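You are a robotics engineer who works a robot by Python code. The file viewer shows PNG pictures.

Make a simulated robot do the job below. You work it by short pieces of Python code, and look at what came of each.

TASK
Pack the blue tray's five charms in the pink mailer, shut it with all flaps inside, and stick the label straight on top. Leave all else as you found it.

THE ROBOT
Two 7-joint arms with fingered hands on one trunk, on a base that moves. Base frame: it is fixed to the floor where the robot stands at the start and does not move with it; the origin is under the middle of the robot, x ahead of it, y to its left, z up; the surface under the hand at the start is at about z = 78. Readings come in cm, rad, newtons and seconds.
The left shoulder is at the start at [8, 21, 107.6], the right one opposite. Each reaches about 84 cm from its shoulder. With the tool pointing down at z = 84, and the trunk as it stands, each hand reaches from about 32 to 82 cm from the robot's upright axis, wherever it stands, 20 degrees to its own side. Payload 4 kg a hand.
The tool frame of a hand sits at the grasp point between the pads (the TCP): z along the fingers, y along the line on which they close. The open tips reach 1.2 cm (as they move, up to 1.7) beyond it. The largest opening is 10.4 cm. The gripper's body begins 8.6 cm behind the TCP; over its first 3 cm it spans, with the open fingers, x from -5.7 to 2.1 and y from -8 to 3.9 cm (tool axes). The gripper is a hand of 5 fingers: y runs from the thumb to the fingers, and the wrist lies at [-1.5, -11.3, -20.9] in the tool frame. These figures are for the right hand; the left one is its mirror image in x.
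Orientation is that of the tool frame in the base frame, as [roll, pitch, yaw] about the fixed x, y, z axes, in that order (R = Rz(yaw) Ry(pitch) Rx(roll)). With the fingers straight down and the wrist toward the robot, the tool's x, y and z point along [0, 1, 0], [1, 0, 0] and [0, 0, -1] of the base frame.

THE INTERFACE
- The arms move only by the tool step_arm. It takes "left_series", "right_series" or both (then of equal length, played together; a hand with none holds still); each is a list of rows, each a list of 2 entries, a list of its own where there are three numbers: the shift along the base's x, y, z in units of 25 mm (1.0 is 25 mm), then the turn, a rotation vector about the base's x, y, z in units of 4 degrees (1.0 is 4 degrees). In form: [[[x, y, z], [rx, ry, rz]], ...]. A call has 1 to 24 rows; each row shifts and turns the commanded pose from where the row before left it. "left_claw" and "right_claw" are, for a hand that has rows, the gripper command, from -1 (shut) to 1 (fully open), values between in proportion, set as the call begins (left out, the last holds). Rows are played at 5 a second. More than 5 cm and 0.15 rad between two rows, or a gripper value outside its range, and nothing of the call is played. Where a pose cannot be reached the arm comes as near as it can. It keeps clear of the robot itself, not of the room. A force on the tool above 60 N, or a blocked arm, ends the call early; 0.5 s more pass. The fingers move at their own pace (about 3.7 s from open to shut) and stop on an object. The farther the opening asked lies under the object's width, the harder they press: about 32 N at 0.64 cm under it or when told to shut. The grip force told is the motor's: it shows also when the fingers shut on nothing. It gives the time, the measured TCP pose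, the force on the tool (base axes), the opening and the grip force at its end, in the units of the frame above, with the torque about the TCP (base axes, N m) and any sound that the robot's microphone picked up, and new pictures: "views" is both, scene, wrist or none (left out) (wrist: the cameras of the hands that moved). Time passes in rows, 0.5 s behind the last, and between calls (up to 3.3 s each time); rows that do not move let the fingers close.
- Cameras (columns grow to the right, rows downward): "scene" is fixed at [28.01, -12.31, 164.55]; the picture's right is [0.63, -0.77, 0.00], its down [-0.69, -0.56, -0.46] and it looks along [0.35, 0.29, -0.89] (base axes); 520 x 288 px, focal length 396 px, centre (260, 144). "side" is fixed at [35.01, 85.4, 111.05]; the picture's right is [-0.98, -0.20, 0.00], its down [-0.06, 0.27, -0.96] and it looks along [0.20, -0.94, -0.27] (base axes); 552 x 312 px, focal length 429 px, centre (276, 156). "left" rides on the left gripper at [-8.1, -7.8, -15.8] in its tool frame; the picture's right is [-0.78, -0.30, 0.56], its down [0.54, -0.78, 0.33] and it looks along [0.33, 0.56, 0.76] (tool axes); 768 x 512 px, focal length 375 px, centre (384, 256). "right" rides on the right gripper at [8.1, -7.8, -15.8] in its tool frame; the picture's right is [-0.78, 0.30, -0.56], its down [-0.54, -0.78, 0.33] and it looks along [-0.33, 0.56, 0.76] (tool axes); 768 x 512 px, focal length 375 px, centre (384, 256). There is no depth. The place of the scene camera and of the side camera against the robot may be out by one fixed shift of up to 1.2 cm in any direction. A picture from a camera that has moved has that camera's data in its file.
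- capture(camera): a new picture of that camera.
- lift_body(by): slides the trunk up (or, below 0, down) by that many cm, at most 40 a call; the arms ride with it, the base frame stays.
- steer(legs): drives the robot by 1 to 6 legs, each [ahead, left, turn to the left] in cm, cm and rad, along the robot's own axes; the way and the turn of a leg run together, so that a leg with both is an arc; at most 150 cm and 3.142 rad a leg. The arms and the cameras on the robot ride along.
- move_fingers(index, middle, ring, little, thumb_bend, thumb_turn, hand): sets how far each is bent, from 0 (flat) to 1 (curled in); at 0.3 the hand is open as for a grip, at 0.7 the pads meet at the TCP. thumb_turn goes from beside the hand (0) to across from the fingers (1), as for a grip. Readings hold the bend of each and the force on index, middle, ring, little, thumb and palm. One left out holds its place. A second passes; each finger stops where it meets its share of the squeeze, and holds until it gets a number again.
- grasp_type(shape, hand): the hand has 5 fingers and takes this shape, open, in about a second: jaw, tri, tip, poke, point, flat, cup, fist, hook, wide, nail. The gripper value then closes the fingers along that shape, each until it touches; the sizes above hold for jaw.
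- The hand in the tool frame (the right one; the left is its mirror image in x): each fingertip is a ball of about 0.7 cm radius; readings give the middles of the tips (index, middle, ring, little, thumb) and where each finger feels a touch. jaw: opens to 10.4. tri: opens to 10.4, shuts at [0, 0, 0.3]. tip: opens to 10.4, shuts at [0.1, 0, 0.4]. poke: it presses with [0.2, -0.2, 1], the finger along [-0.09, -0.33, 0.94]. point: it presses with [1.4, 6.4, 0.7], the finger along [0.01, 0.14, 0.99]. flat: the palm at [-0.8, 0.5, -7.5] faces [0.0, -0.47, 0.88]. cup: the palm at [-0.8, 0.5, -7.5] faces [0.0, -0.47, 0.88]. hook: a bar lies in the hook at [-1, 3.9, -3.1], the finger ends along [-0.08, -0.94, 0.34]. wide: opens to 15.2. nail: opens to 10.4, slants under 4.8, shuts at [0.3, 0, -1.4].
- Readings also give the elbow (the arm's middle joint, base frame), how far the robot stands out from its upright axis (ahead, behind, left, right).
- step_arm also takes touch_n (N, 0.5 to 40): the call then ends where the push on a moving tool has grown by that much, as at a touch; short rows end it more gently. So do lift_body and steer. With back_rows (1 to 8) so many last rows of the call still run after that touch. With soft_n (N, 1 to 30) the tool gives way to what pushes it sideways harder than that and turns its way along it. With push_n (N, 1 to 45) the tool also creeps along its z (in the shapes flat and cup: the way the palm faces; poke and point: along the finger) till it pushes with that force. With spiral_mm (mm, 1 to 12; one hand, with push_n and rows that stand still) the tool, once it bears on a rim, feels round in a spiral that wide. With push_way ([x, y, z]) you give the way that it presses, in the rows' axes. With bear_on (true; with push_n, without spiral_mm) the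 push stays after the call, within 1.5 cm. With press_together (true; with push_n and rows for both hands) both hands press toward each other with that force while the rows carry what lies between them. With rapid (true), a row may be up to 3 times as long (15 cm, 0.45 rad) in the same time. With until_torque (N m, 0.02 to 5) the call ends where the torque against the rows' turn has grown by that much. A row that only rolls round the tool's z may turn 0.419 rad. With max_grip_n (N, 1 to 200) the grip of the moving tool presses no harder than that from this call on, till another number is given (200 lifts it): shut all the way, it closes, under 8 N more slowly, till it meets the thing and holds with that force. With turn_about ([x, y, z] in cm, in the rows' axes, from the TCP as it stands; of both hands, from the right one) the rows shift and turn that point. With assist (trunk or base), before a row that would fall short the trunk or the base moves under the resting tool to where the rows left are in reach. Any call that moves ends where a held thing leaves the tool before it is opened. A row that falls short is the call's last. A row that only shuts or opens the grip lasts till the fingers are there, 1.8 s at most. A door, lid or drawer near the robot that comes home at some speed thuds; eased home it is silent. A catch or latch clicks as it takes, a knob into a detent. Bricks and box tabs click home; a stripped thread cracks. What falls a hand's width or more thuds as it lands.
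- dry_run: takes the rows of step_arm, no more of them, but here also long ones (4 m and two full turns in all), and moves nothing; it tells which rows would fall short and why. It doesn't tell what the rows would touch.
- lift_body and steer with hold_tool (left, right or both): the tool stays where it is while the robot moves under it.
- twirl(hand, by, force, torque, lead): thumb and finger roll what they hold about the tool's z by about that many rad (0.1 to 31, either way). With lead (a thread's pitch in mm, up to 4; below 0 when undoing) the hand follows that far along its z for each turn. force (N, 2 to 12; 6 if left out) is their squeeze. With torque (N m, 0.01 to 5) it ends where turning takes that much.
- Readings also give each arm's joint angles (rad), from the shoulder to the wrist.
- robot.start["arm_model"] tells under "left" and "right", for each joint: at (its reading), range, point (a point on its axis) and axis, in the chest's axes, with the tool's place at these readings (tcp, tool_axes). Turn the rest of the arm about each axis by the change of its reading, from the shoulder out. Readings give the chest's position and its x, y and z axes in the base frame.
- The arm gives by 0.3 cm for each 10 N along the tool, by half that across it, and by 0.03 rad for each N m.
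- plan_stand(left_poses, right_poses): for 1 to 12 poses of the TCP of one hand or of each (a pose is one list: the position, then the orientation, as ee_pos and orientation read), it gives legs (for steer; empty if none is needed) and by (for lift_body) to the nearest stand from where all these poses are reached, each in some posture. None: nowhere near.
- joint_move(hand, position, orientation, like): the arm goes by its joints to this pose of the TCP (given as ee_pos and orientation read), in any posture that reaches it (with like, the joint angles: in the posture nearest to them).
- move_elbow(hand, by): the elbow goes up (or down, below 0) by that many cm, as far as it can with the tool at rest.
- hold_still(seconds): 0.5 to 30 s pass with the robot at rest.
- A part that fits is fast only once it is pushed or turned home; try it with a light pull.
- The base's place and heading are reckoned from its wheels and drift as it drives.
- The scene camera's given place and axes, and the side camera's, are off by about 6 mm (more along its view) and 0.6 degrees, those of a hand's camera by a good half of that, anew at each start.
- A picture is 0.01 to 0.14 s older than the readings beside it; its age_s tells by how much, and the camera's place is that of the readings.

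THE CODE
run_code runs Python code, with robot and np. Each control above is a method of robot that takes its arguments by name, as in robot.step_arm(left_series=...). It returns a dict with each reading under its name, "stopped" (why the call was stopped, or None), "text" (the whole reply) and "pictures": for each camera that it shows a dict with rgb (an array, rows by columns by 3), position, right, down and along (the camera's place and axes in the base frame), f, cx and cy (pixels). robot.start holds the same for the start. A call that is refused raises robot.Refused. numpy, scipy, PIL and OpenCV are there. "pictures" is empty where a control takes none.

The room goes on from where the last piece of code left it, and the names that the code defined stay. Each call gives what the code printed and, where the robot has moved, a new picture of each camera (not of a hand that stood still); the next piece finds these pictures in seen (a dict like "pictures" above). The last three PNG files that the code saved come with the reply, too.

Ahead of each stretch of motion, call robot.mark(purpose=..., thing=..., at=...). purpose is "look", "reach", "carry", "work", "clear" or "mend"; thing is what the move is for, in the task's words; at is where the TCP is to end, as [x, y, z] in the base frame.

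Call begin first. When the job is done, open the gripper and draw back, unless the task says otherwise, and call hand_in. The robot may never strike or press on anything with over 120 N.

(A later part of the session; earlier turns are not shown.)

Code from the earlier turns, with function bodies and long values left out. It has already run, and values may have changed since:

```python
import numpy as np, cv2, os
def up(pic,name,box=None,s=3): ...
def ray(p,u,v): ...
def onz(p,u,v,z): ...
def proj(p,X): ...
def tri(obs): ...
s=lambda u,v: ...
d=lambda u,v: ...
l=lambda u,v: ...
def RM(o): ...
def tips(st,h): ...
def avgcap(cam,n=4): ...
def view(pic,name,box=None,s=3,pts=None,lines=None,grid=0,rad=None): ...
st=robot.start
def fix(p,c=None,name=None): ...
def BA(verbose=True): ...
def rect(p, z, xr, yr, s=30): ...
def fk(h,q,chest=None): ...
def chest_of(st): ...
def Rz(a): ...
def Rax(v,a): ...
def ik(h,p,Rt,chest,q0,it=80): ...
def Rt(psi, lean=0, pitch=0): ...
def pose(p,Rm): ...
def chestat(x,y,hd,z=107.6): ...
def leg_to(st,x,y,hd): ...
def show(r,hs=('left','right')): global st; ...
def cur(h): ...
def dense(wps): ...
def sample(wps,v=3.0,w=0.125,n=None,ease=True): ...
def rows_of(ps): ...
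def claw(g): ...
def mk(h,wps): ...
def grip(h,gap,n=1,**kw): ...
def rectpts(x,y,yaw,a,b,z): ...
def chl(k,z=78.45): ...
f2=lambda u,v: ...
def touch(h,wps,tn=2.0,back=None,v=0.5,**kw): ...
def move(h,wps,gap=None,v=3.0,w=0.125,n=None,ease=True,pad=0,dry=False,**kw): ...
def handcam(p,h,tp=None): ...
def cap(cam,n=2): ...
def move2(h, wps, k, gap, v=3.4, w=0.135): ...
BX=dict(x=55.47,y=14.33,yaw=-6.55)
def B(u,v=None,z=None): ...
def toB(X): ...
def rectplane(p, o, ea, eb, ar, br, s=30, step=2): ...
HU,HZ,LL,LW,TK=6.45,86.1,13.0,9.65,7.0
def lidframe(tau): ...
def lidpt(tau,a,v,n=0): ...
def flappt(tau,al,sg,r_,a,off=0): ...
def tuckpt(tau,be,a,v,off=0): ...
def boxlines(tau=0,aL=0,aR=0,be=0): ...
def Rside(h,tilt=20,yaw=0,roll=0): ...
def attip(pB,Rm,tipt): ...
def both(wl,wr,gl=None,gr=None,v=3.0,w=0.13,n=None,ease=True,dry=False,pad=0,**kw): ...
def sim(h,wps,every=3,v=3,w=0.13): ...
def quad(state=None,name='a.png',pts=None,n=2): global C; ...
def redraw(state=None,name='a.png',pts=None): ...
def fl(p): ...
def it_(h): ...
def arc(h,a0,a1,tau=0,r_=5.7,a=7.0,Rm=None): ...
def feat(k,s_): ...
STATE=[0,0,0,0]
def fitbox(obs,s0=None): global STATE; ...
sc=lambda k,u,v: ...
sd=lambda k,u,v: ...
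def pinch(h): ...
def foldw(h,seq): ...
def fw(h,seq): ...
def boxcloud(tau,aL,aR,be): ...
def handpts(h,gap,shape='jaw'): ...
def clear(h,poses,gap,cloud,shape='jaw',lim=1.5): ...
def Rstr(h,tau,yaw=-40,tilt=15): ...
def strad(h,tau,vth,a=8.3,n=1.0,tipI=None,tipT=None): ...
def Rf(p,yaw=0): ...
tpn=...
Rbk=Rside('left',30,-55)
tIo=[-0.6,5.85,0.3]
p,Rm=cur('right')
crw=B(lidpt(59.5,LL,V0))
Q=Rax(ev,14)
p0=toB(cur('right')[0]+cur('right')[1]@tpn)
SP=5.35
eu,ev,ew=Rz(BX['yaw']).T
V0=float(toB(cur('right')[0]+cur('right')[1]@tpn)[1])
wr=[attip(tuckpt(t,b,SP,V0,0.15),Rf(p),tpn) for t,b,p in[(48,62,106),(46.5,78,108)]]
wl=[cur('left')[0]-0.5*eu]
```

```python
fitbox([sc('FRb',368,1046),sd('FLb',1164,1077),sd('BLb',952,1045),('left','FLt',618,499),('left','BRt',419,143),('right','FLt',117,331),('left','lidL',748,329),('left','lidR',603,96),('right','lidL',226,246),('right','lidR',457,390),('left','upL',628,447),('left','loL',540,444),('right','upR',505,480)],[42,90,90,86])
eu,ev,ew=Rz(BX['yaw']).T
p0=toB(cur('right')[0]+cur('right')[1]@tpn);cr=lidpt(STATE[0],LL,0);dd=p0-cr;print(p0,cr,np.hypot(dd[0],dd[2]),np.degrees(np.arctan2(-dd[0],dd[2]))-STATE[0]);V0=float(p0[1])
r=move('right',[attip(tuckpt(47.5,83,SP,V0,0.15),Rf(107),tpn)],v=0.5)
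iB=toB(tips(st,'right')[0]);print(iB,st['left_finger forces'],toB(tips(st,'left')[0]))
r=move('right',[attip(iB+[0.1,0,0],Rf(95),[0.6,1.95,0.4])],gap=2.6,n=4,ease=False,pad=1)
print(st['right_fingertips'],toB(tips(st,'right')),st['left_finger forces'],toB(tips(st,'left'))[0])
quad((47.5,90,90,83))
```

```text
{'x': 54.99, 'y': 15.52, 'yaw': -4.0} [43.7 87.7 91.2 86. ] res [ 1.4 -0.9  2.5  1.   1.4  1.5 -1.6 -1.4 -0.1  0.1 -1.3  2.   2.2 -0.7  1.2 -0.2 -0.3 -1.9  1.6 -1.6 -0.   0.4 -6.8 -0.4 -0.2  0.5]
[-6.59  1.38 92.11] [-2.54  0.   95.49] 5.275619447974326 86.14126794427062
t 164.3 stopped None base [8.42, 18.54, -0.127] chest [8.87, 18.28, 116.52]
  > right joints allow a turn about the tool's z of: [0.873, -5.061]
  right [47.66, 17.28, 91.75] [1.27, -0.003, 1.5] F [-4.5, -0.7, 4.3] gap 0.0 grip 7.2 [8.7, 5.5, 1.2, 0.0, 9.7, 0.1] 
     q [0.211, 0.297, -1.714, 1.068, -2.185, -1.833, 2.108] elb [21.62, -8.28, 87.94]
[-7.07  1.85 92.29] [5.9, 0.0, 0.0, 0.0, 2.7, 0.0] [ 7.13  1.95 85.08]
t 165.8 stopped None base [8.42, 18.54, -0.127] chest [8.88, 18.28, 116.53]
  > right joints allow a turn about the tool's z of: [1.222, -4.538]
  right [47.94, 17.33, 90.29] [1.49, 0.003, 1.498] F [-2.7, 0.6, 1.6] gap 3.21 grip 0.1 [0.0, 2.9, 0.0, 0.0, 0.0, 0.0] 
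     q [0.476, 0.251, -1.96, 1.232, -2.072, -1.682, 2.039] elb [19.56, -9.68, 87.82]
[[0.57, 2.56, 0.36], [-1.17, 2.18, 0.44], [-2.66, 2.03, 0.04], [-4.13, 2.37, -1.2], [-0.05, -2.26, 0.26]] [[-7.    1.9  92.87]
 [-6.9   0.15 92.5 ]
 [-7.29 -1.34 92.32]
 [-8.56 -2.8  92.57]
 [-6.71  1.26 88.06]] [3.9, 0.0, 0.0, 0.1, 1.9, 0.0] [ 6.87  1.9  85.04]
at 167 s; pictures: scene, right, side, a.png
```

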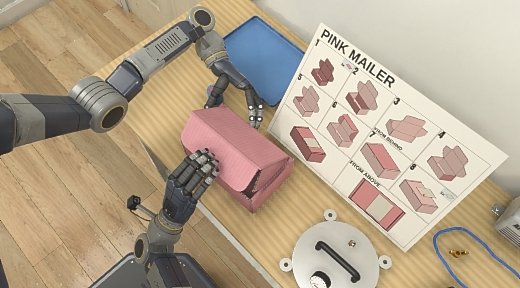

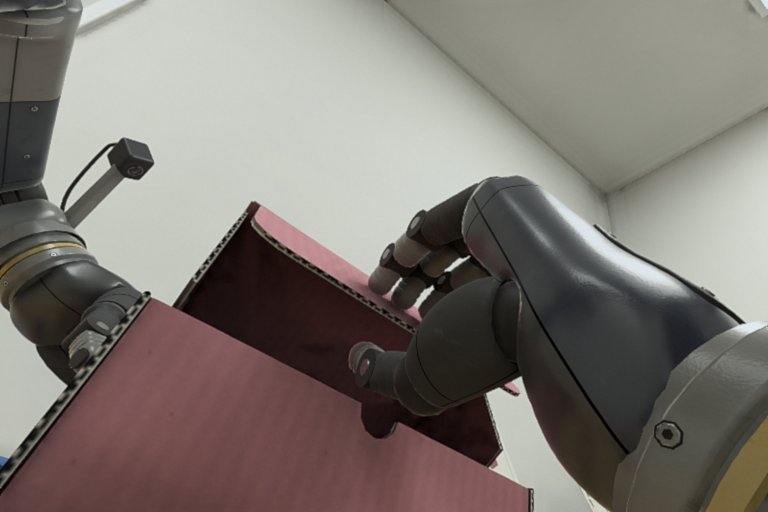

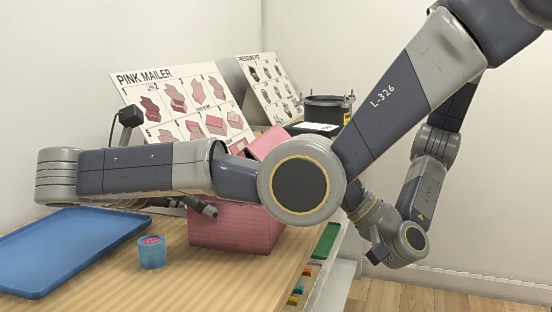

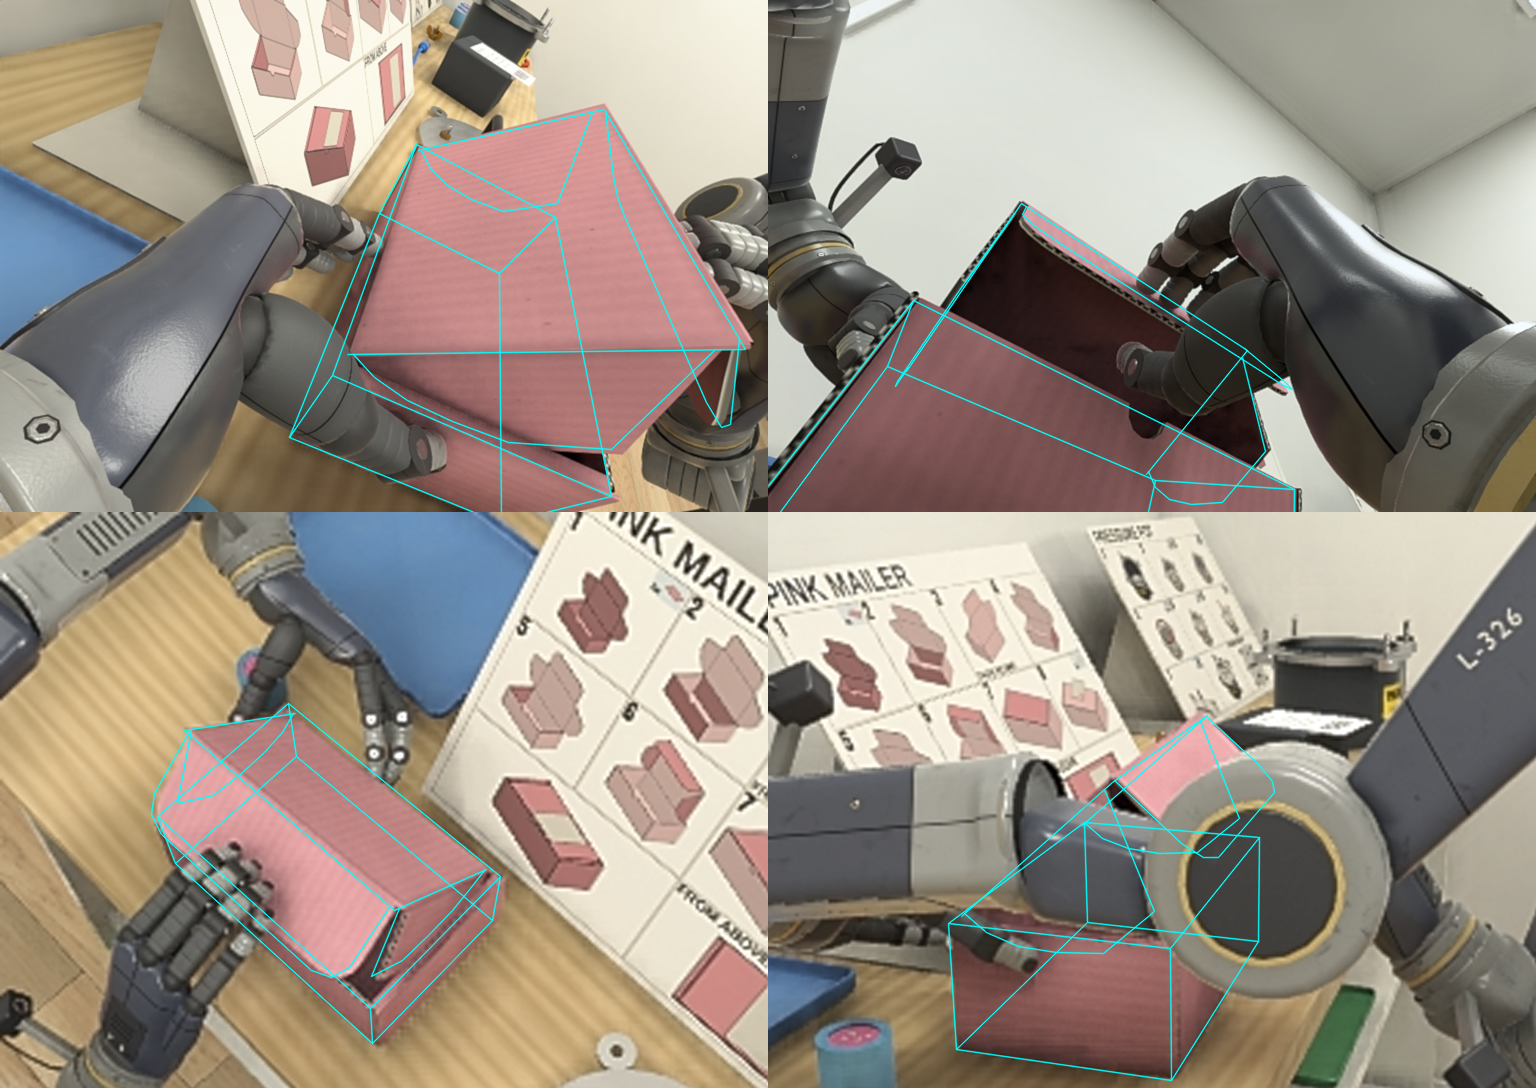

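```python
show(robot.capture(camera='scene') if False else r,('right',))
tM=np.array([-1.15,2.1,0.42])
r=move('right',[attip(tuckpt(48.5,85,4.2,0.15,0.95),Rf(78),tM),attip(tuckpt(53,101,3.85,0.15,0.95),Rf(62),tM)],w=0.08,v=0.5)
print(st['right_fingertips'],toB(tips(st,'right')),st['left_finger forces'],toB(tips(st,'left'))[0])
quad((53,90,90,101))
view(C['left'],'b.png',(540,300,768,512),4)
```

```text
t 165.8 stopped None base [8.42, 18.54, -0.127] chest [8.88, 18.28, 116.53]
  > right joints allow a turn about the tool's z of: [1.222, -4.538]
  right [47.94, 17.33, 90.29] [1.49, 0.003, 1.498] F [-2.7, 0.6, 1.6] gap 3.21 grip 0.1 [0.0, 2.9, 0.0, 0.0, 0.0, 0.0] 
     q [0.476, 0.251, -1.96, 1.232, -2.072, -1.682, 2.039] elb [19.56, -9.68, 87.82]
t 171.2 stopped None base [8.42, 18.54, -0.127] chest [8.82, 18.3, 116.52]
  > right joints allow a turn about the tool's z of: [1.222, -5.236]
  right [47.29, 17.56, 89.19] [2.061, -0.002, 1.508] F [-3.7, 0.9, 2.5] gap 2.82 grip 0.1 [4.5, 0.0, 0.1, 0.0, 0.0, 0.1] 
     q [0.728, 0.305, -2.271, 1.726, -1.499, -1.503, 1.628] elb [19.55, -12.2, 88.56]
[[0.64, 2.09, 0.41], [-1.15, 1.88, 0.32], [-2.66, 2.03, 0.04], [-4.13, 2.37, -1.2], [0.07, -2.09, 0.23]] [[-6.48  2.15 90.84]
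 [-6.64  0.36 90.7 ]
 [-6.81 -1.15 90.96]
 [-7.73 -2.63 91.84]
 [-8.6   1.57 87.24]] [4.2, 0.0, 0.0, 0.0, 1.9, 0.0] [ 6.75  1.98 85.1 ]
at 172 s; pictures: scene, right, side, a.png, b.png
```

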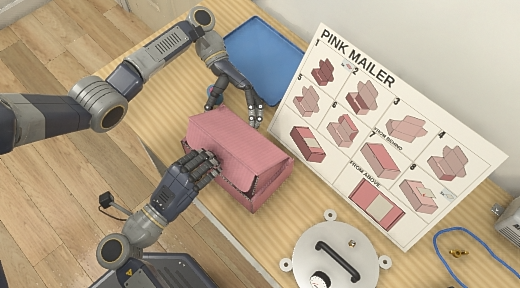

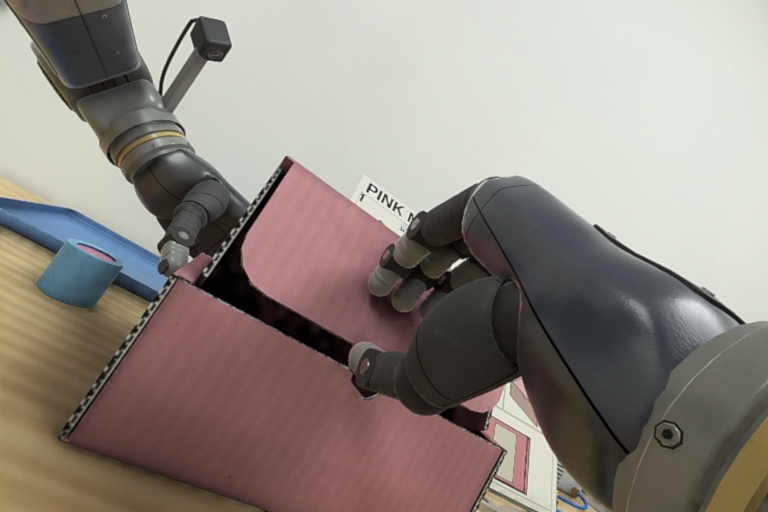

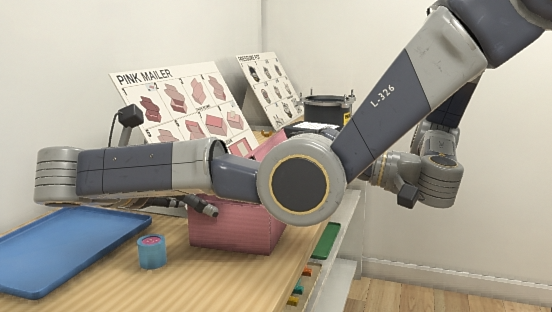

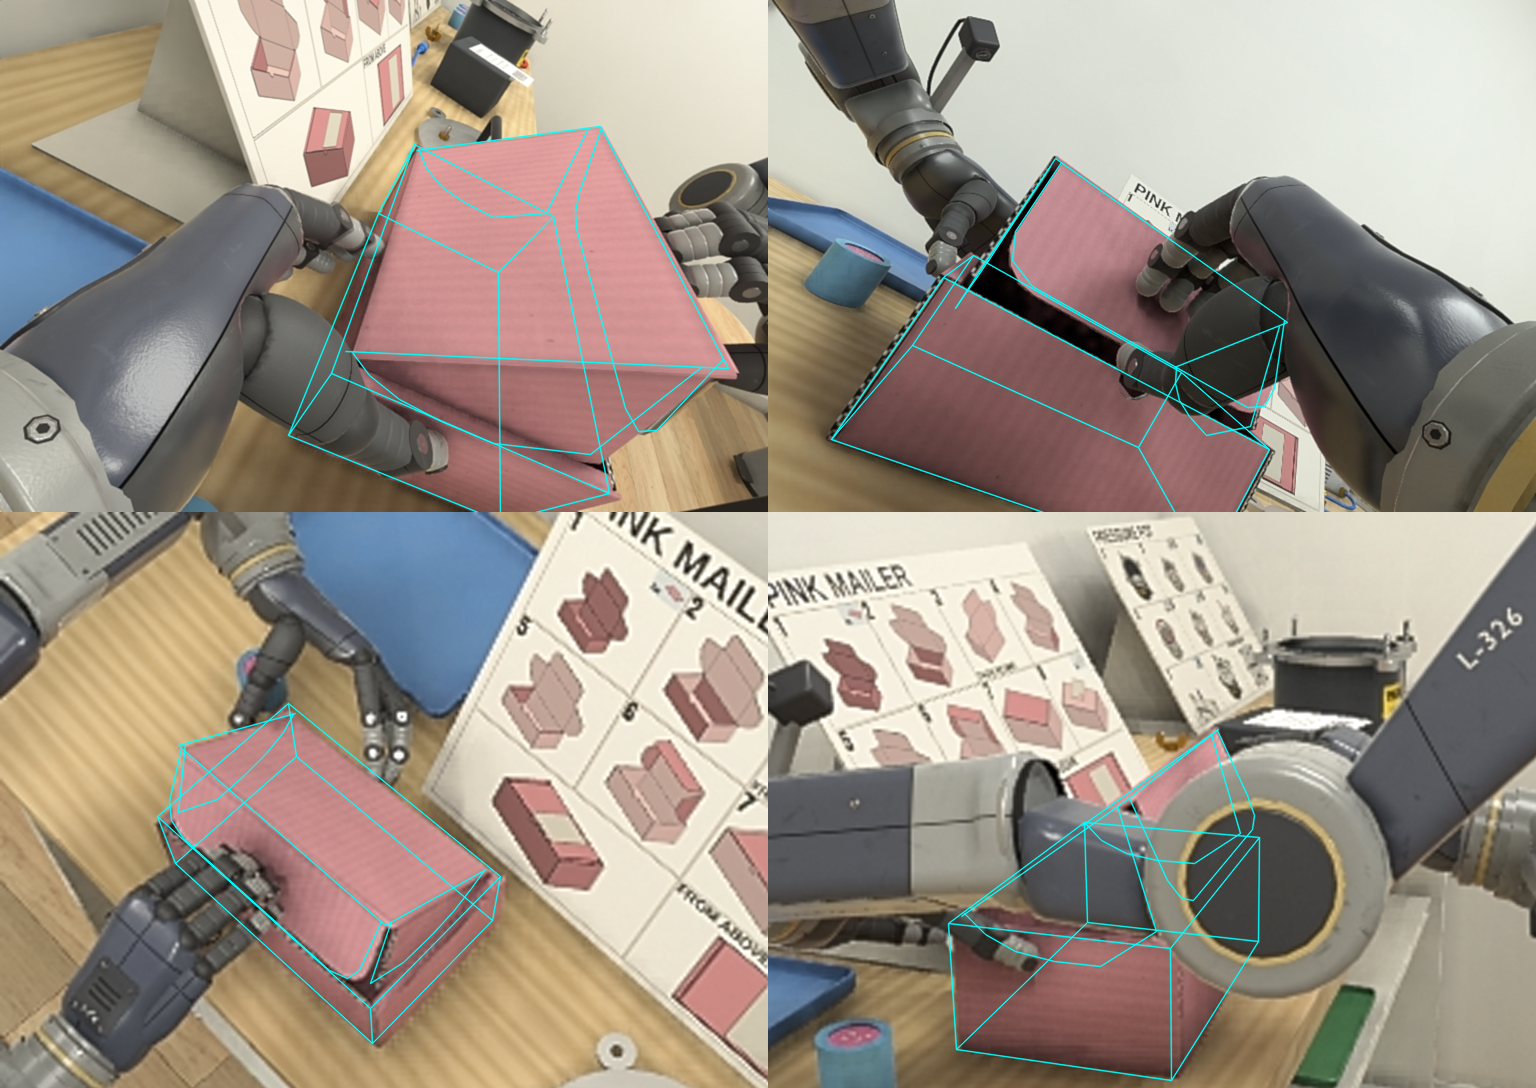

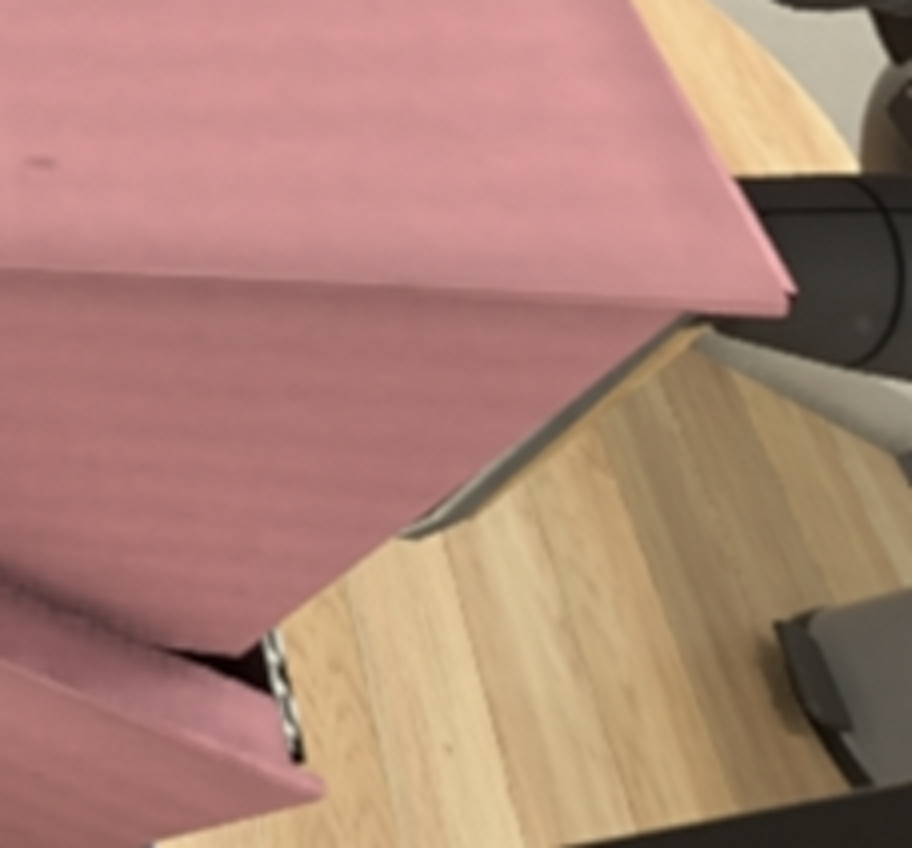

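```python
tI=np.array(st['right_fingertips'][0]);i0=toB(tips(st,'right')[0]);ref=tuckpt(53,100,3.8,0,0.95)
def ipt(t,b): return i0+tuckpt(t,b,3.7,0,0.95)-ref
print(ipt(54,108),ipt(56.5,114),ipt(66,109))
r=move('right',[attip(ipt(54,108),Rf(61),tI),attip(ipt(56.5,114),Rf(60),tI)],v=0.35)
print(st['right_fingertips'],toB(tips(st,'right')),st['left_finger forces'],toB(tips(st,'left'))[0])
quad(None)
view(C['right'],'b.png',(130,130,560,490),2.5)
view(C['scene'],'c.png',(170,90,310,220),7)
```

```text
[-6.09  2.15 90.39] [-5.91  2.15 89.66] [-6.67  2.15 87.66]
t 175.8 stopped None base [8.42, 18.54, -0.127] chest [8.85, 18.29, 116.51]
  > right joints allow a turn about the tool's z of: [1.222, -2.967]
  right [47.66, 17.59, 87.88] [2.1, 0.003, 1.502] F [-2.4, 1.5, 2.2] gap 2.74 grip 0.0 [3.3, 0.1, 0.1, 0.1, 0.0, 0.0] 
     q [0.728, 0.295, -2.253, 1.709, -1.468, -1.484, 1.627] elb [19.11, -12.08, 88.4]
[[0.6, 2.03, 0.45], [-1.02, 2.0, 0.45], [-2.66, 2.03, 0.04], [-4.13, 2.37, -1.2], [0.07, -2.09, 0.23]] [[-6.04  2.16 89.4 ]
 [-6.05  0.54 89.38]
 [-6.39 -1.1  89.62]
 [-7.29 -2.56 90.54]
 [-8.31  1.62 85.96]] [3.5, 0.0, 0.0, 0.0, 1.6, 0.0] [ 6.76  1.94 85.09]
at 177 s; pictures: scene, right, side, a.png, b.png, c.png
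```

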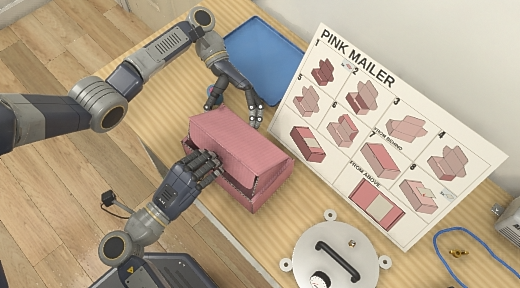

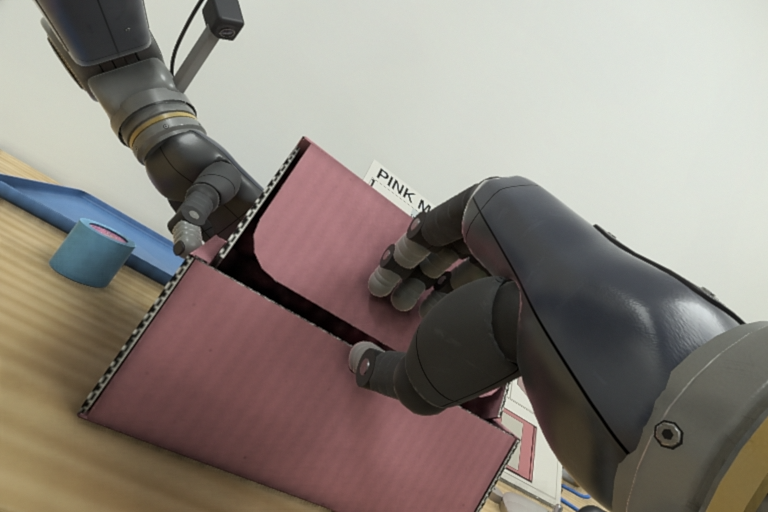

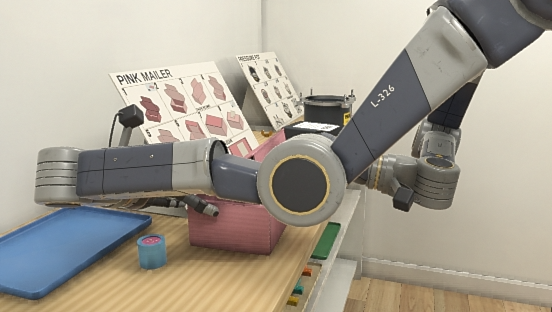

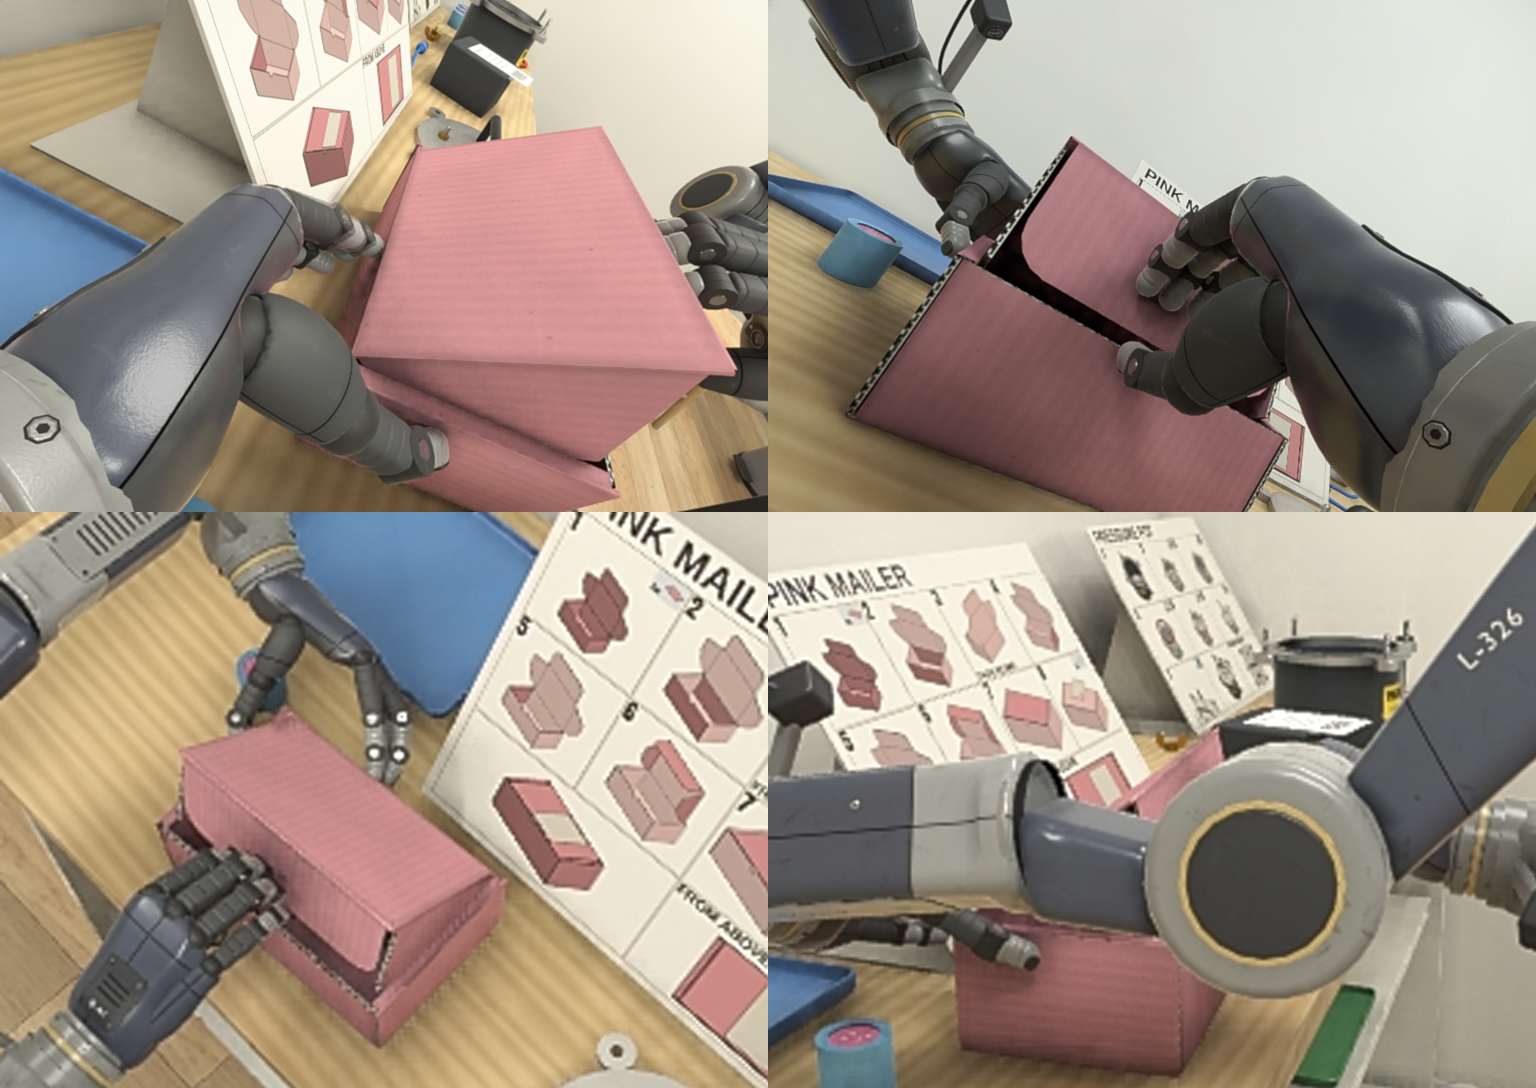

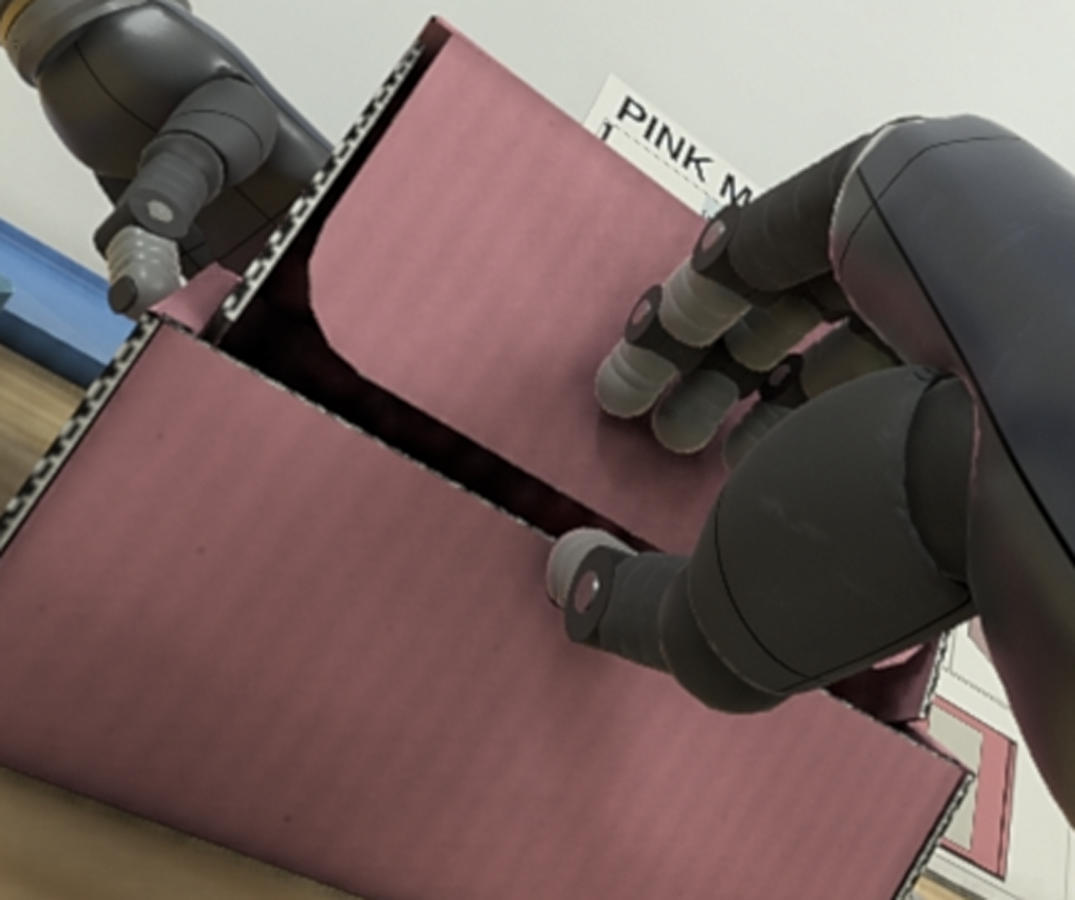

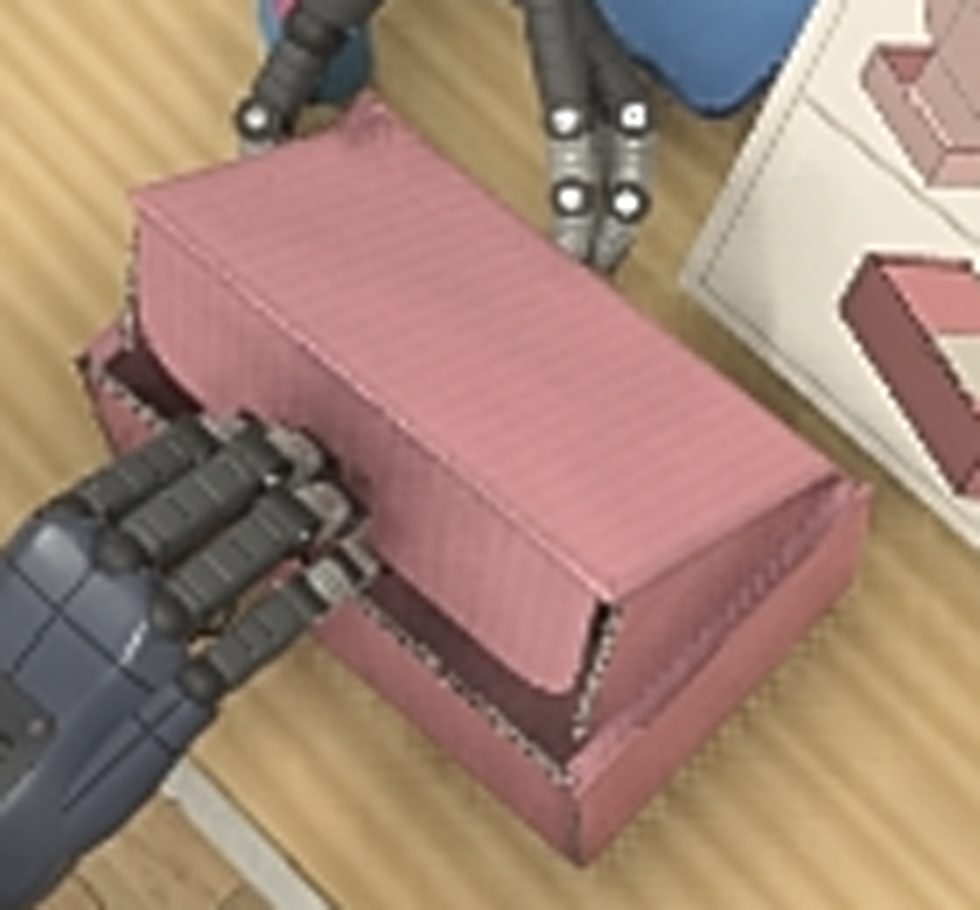

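```python
r=robot.move_fingers(thumb_turn=0.15,thumb_bend=0.35,hand='right');show(r,('right',))
print(st['right_fingertips'],st['right_bend'],toB(tips(st,'right')))
tI=np.array(st['right_fingertips'][0]);i1=toB(tips(st,'right')[0])
goal=attip(i1+[-0.05,0,-0.45],Rf(88),tI)
th=toB(goal[0]+goal[1]@np.array(st['right_fingertips'][4]));print('thumb then',th)
if th[0]<-8.3 and st['right_finger forces'][0]+st['right_finger forces'][1]>1.5:
    r=move('right',[attip(i1+[0,0,-0.15],Rf(74),tI),goal],w=0.1)
print(st['right_fingertips'],toB(tips(st,'right')),st['left_finger forces'])
quad((53,90,90,114),n=1)
```

```text
t 180.0 stopped None base [8.42, 18.54, -0.127] chest [8.84, 18.25, 116.52]
  right [47.82, 17.47, 88.0] [2.095, 0.004, 1.494] F [-2.8, -0.1, 1.3] gap 5.68 grip 1.4 [2.9, 0.1, 0.0, 0.0, 0.0, 0.1] 
     q [0.728, 0.295, -2.251, 1.707, -1.471, -1.485, 1.628] elb [19.11, -12.08, 88.4]
[[0.61, 1.89, 0.47], [-1.02, 2.0, 0.45], [-2.66, 2.03, 0.04], [-4.13, 2.37, -1.2], [0.98, -5.23, 0.36]] [0.6, 0.6, 0.6, 0.6, 0.35, 0.92] [[-5.93  2.06 89.4 ]
 [-5.9   0.43 89.51]
 [-6.25 -1.21 89.75]
 [-7.17 -2.67 90.67]
 [-9.58  2.43 83.29]]
thumb then [-6.34  2.43 81.84]
[[0.61, 1.89, 0.47], [-1.02, 2.0, 0.45], [-2.66, 2.03, 0.04], [-4.13, 2.37, -1.2], [0.98, -5.23, 0.36]] [[-5.93  2.06 89.4 ]
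 [-5.9   0.43 89.51]
 [-6.25 -1.21 89.75]
 [-7.17 -2.67 90.67]
 [-9.58  2.43 83.29]] [3.6, 0.0, 0.0, 0.0, 0.3, 0.0]
at 180 s; pictures: scene, right, left, side, a.png
```

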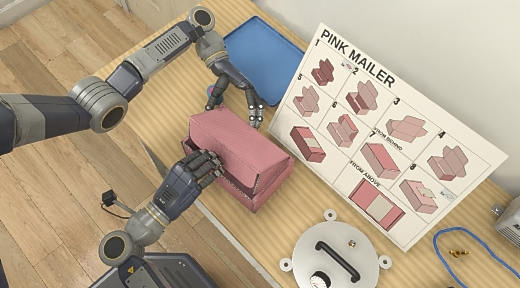

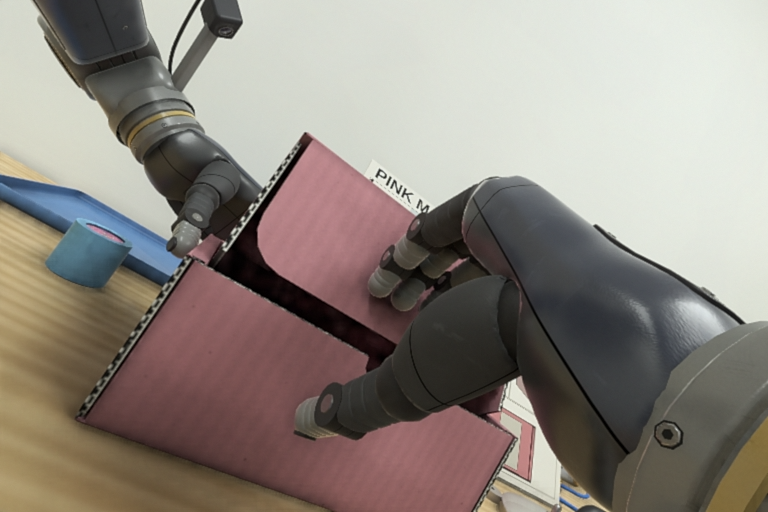

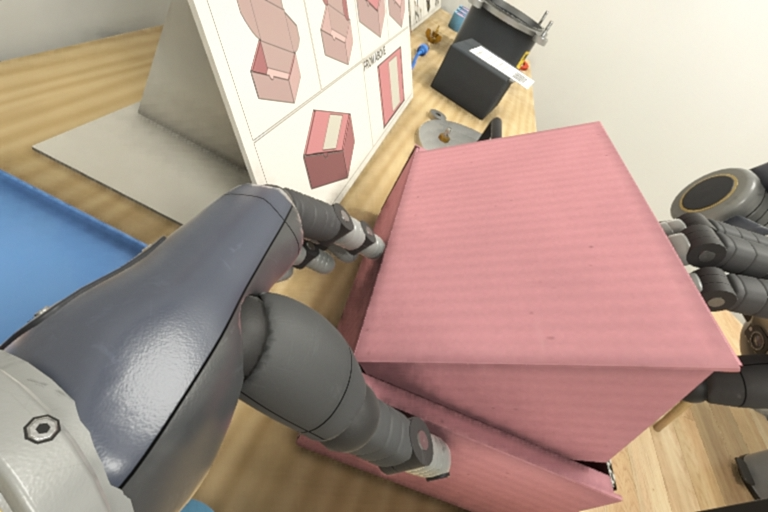

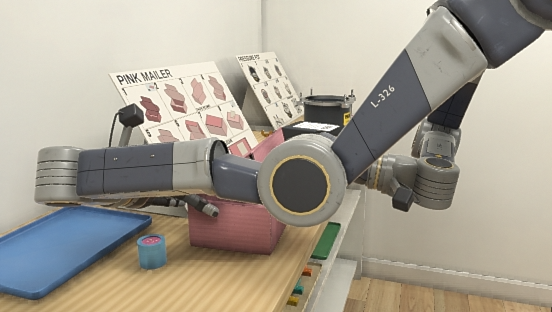

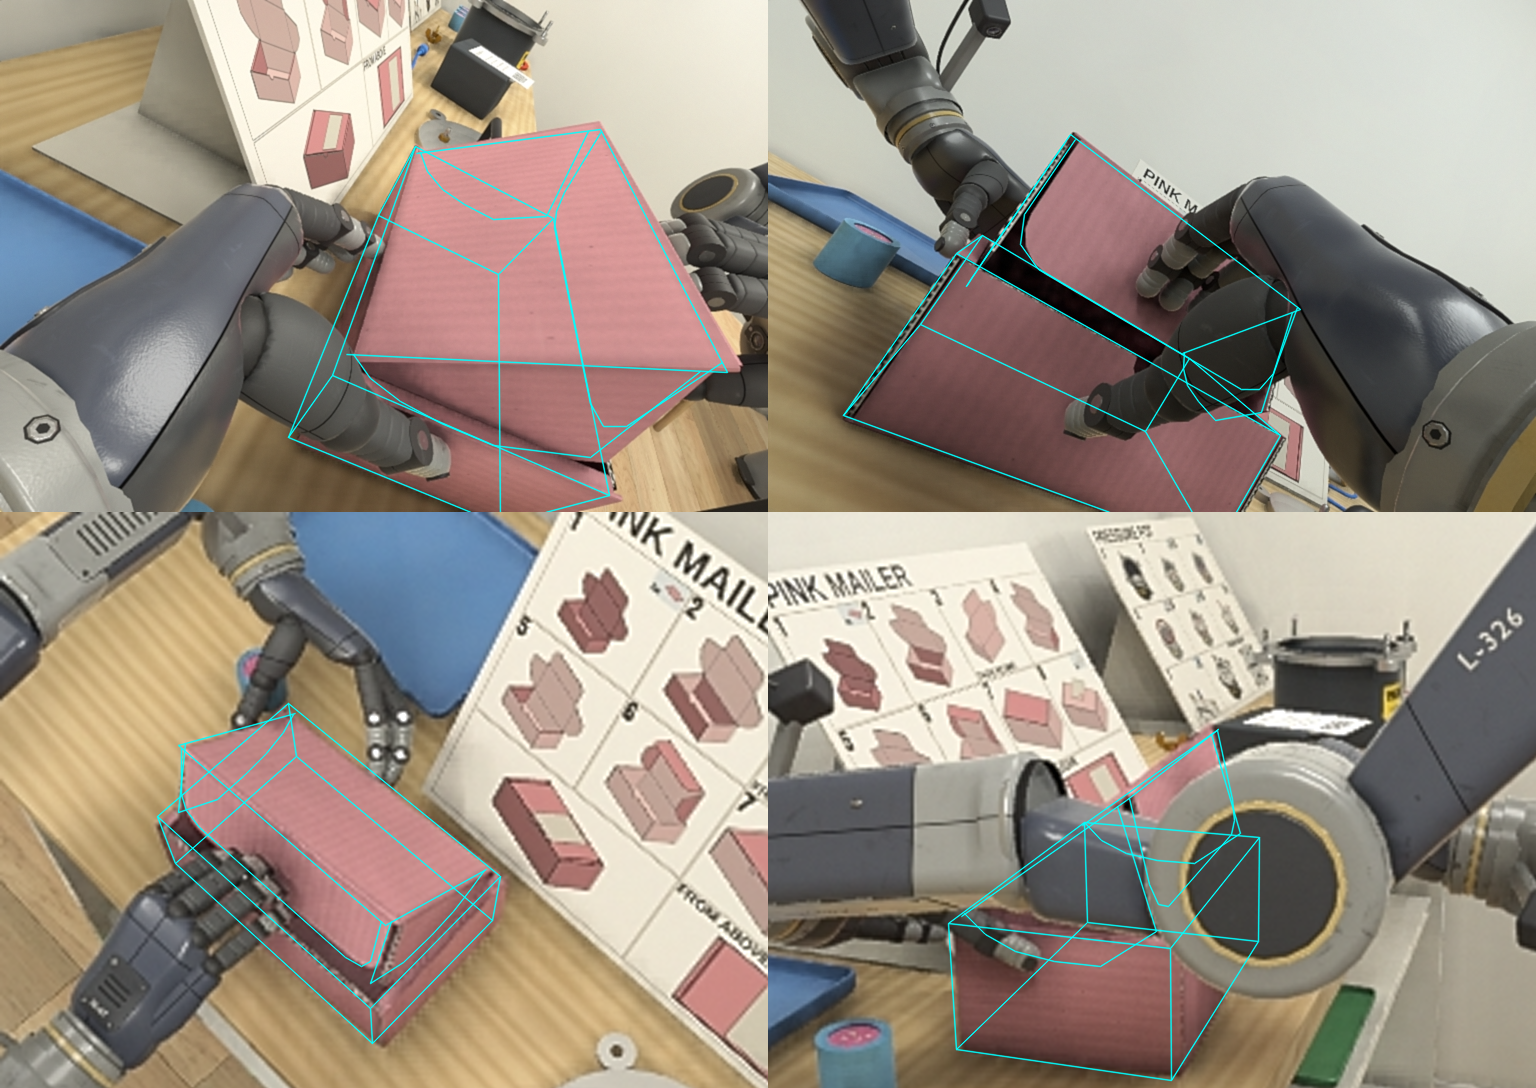

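```python
r=robot.move_fingers(thumb_turn=0.15,hand='right');show(r,('right',))
print(st['right_fingertips'],st['right_bend'],toB(tips(st,'right')))
print([l for l in r['text'].split('\n') if 'touch' in l])
```

```text
t 183.7 stopped None base [8.42, 18.54, -0.127] chest [8.85, 18.26, 116.51]
  right [47.83, 17.48, 88.0] [2.095, 0.004, 1.494] F [-2.4, 0.5, 2.1] gap 7.0 grip 1.3 [2.6, 0.1, 0.0, 0.0, 0.1, 0.0] 
     q [0.728, 0.293, -2.251, 1.707, -1.47, -1.485, 1.628] elb [19.11, -12.08, 88.4]
[[0.63, 2.07, 0.42], [-1.02, 2.0, 0.45], [-2.66, 2.03, 0.04], [-4.13, 2.37, -1.2], [4.17, -5.54, -0.38]] [0.6, 0.6, 0.6, 0.6, 0.34, 0.72] [[ -5.87   2.09  89.58]
 [ -5.89   0.44  89.51]
 [ -6.24  -1.2   89.75]
 [ -7.16  -2.66  90.67]
 [-10.35   5.63  83.38]]
['left_touch: [[-0.86, 4.67, 0.82], -, -, -, [-0.23, -5.33, 0.34]]', 'right_touch: [[0.88, 2.04, 1.08], -, -, -, -]']
at 184 s; pictures: scene, right, side
```

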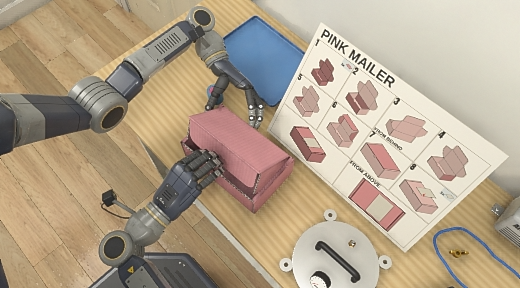

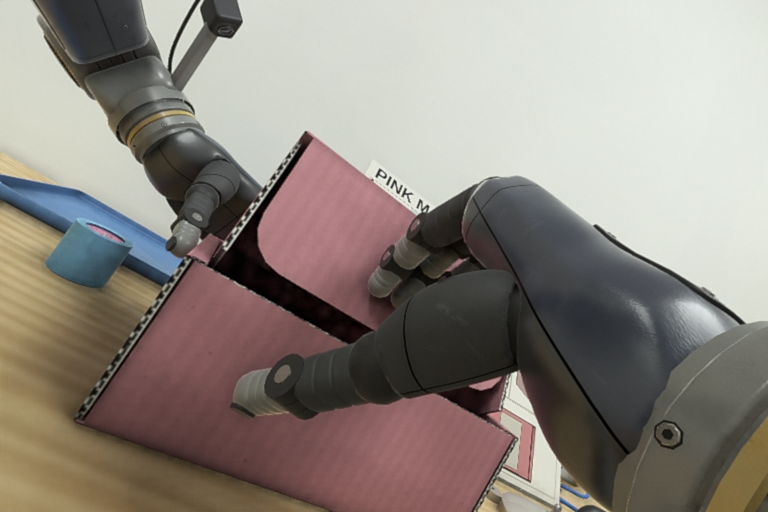

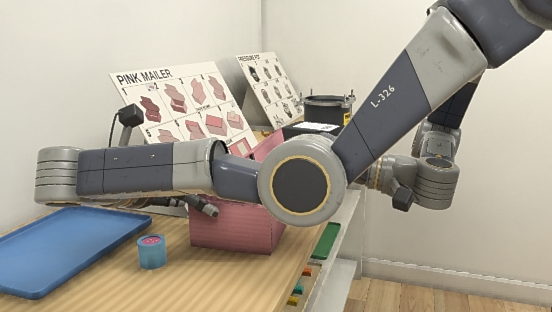

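```python
tI=np.array([0.62,2.02,0.43]);i1=toB(cur('right')[0]+cur('right')[1]@tI)
r=move('right',[attip(i1+[0,0,-0.05],Rf(66,-18),tI)],w=0.12,max_grip_n=20)
r=robot.move_fingers(ring=0.12,hand='right');show(r,('right',))
print(st['right_fingertips'],st['right_bend'],toB(tips(st,'right')))
if st['right_bend'][2]>0.15:
    r=robot.move_fingers(ring=0.12,hand='right');show(r,('right',))
    print(st['right_fingertips'],st['right_bend'],toB(tips(st,'right')))
```

```text
t 187.1 stopped None base [8.42, 18.54, -0.127] chest [8.82, 18.32, 116.52]
  > right joints allow a turn about the tool's z of: [1.396, -3.84]
  right [47.7, 17.89, 87.65] [1.992, -0.004, 1.19] F [-2.5, 0.6, 1.4] gap 9.78 grip 1.5 [2.3, 0.0, 0.0, 0.1, 0.0, 0.0] 
     q [0.826, -0.195, -1.965, 1.391, -1.997, -1.447, 1.71] elb [9.53, -0.37, 87.18]
t 188.5 stopped None base [8.42, 18.54, -0.127] chest [8.81, 18.32, 116.52]
  right [47.69, 17.88, 87.67] [1.992, -0.005, 1.192] F [-2.3, 0.9, 1.2] gap 11.13 grip 0.8 [2.2, 0.0, 0.1, 0.1, 0.1, 0.0] 
     q [0.824, -0.194, -1.967, 1.393, -1.993, -1.447, 1.71] elb [9.36, -0.29, 87.08]
[[0.63, 2.07, 0.42], [-1.02, 2.0, 0.45], [-2.91, 6.23, -0.19], [-4.13, 2.37, -1.2], [10.19, -3.35, -5.81]] [0.6, 0.6, 0.29, 0.59, 0.35, 0.15] [[ -6.08   2.07  89.39]
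 [ -6.59   0.5   89.31]
 [ -6.08  -1.67  93.42]
 [ -8.82  -2.06  90.3 ]
 [-10.7   13.59  87.04]]
t 189.9 stopped None base [8.42, 18.54, -0.127] chest [8.83, 18.46, 116.65]
  right [47.69, 17.88, 87.67] [1.992, -0.005, 1.192] F [-2.6, -0.4, 1.9] gap 11.14 grip 1.0 [2.2, 0.0, 0.0, 0.0, 0.0, 0.0] 
     q [0.824, -0.194, -1.967, 1.393, -1.993, -1.447, 1.71] elb [9.36, -0.29, 87.08]
[[0.52, 2.01, 0.4], [-1.02, 2.0, 0.45], [-2.99, 8.42, -1.08], [-4.13, 2.37, -1.2], [10.19, -3.35, -5.81]] [0.6, 0.6, 0.12, 0.59, 0.35, 0.18] [[ -6.16   1.98  89.34]
 [ -6.59   0.5   89.31]
 [ -6.02  -1.79  95.78]
 [ -8.82  -2.06  90.3 ]
 [-10.7   13.59  87.04]]
at 190 s; pictures: scene, right, left, side
```

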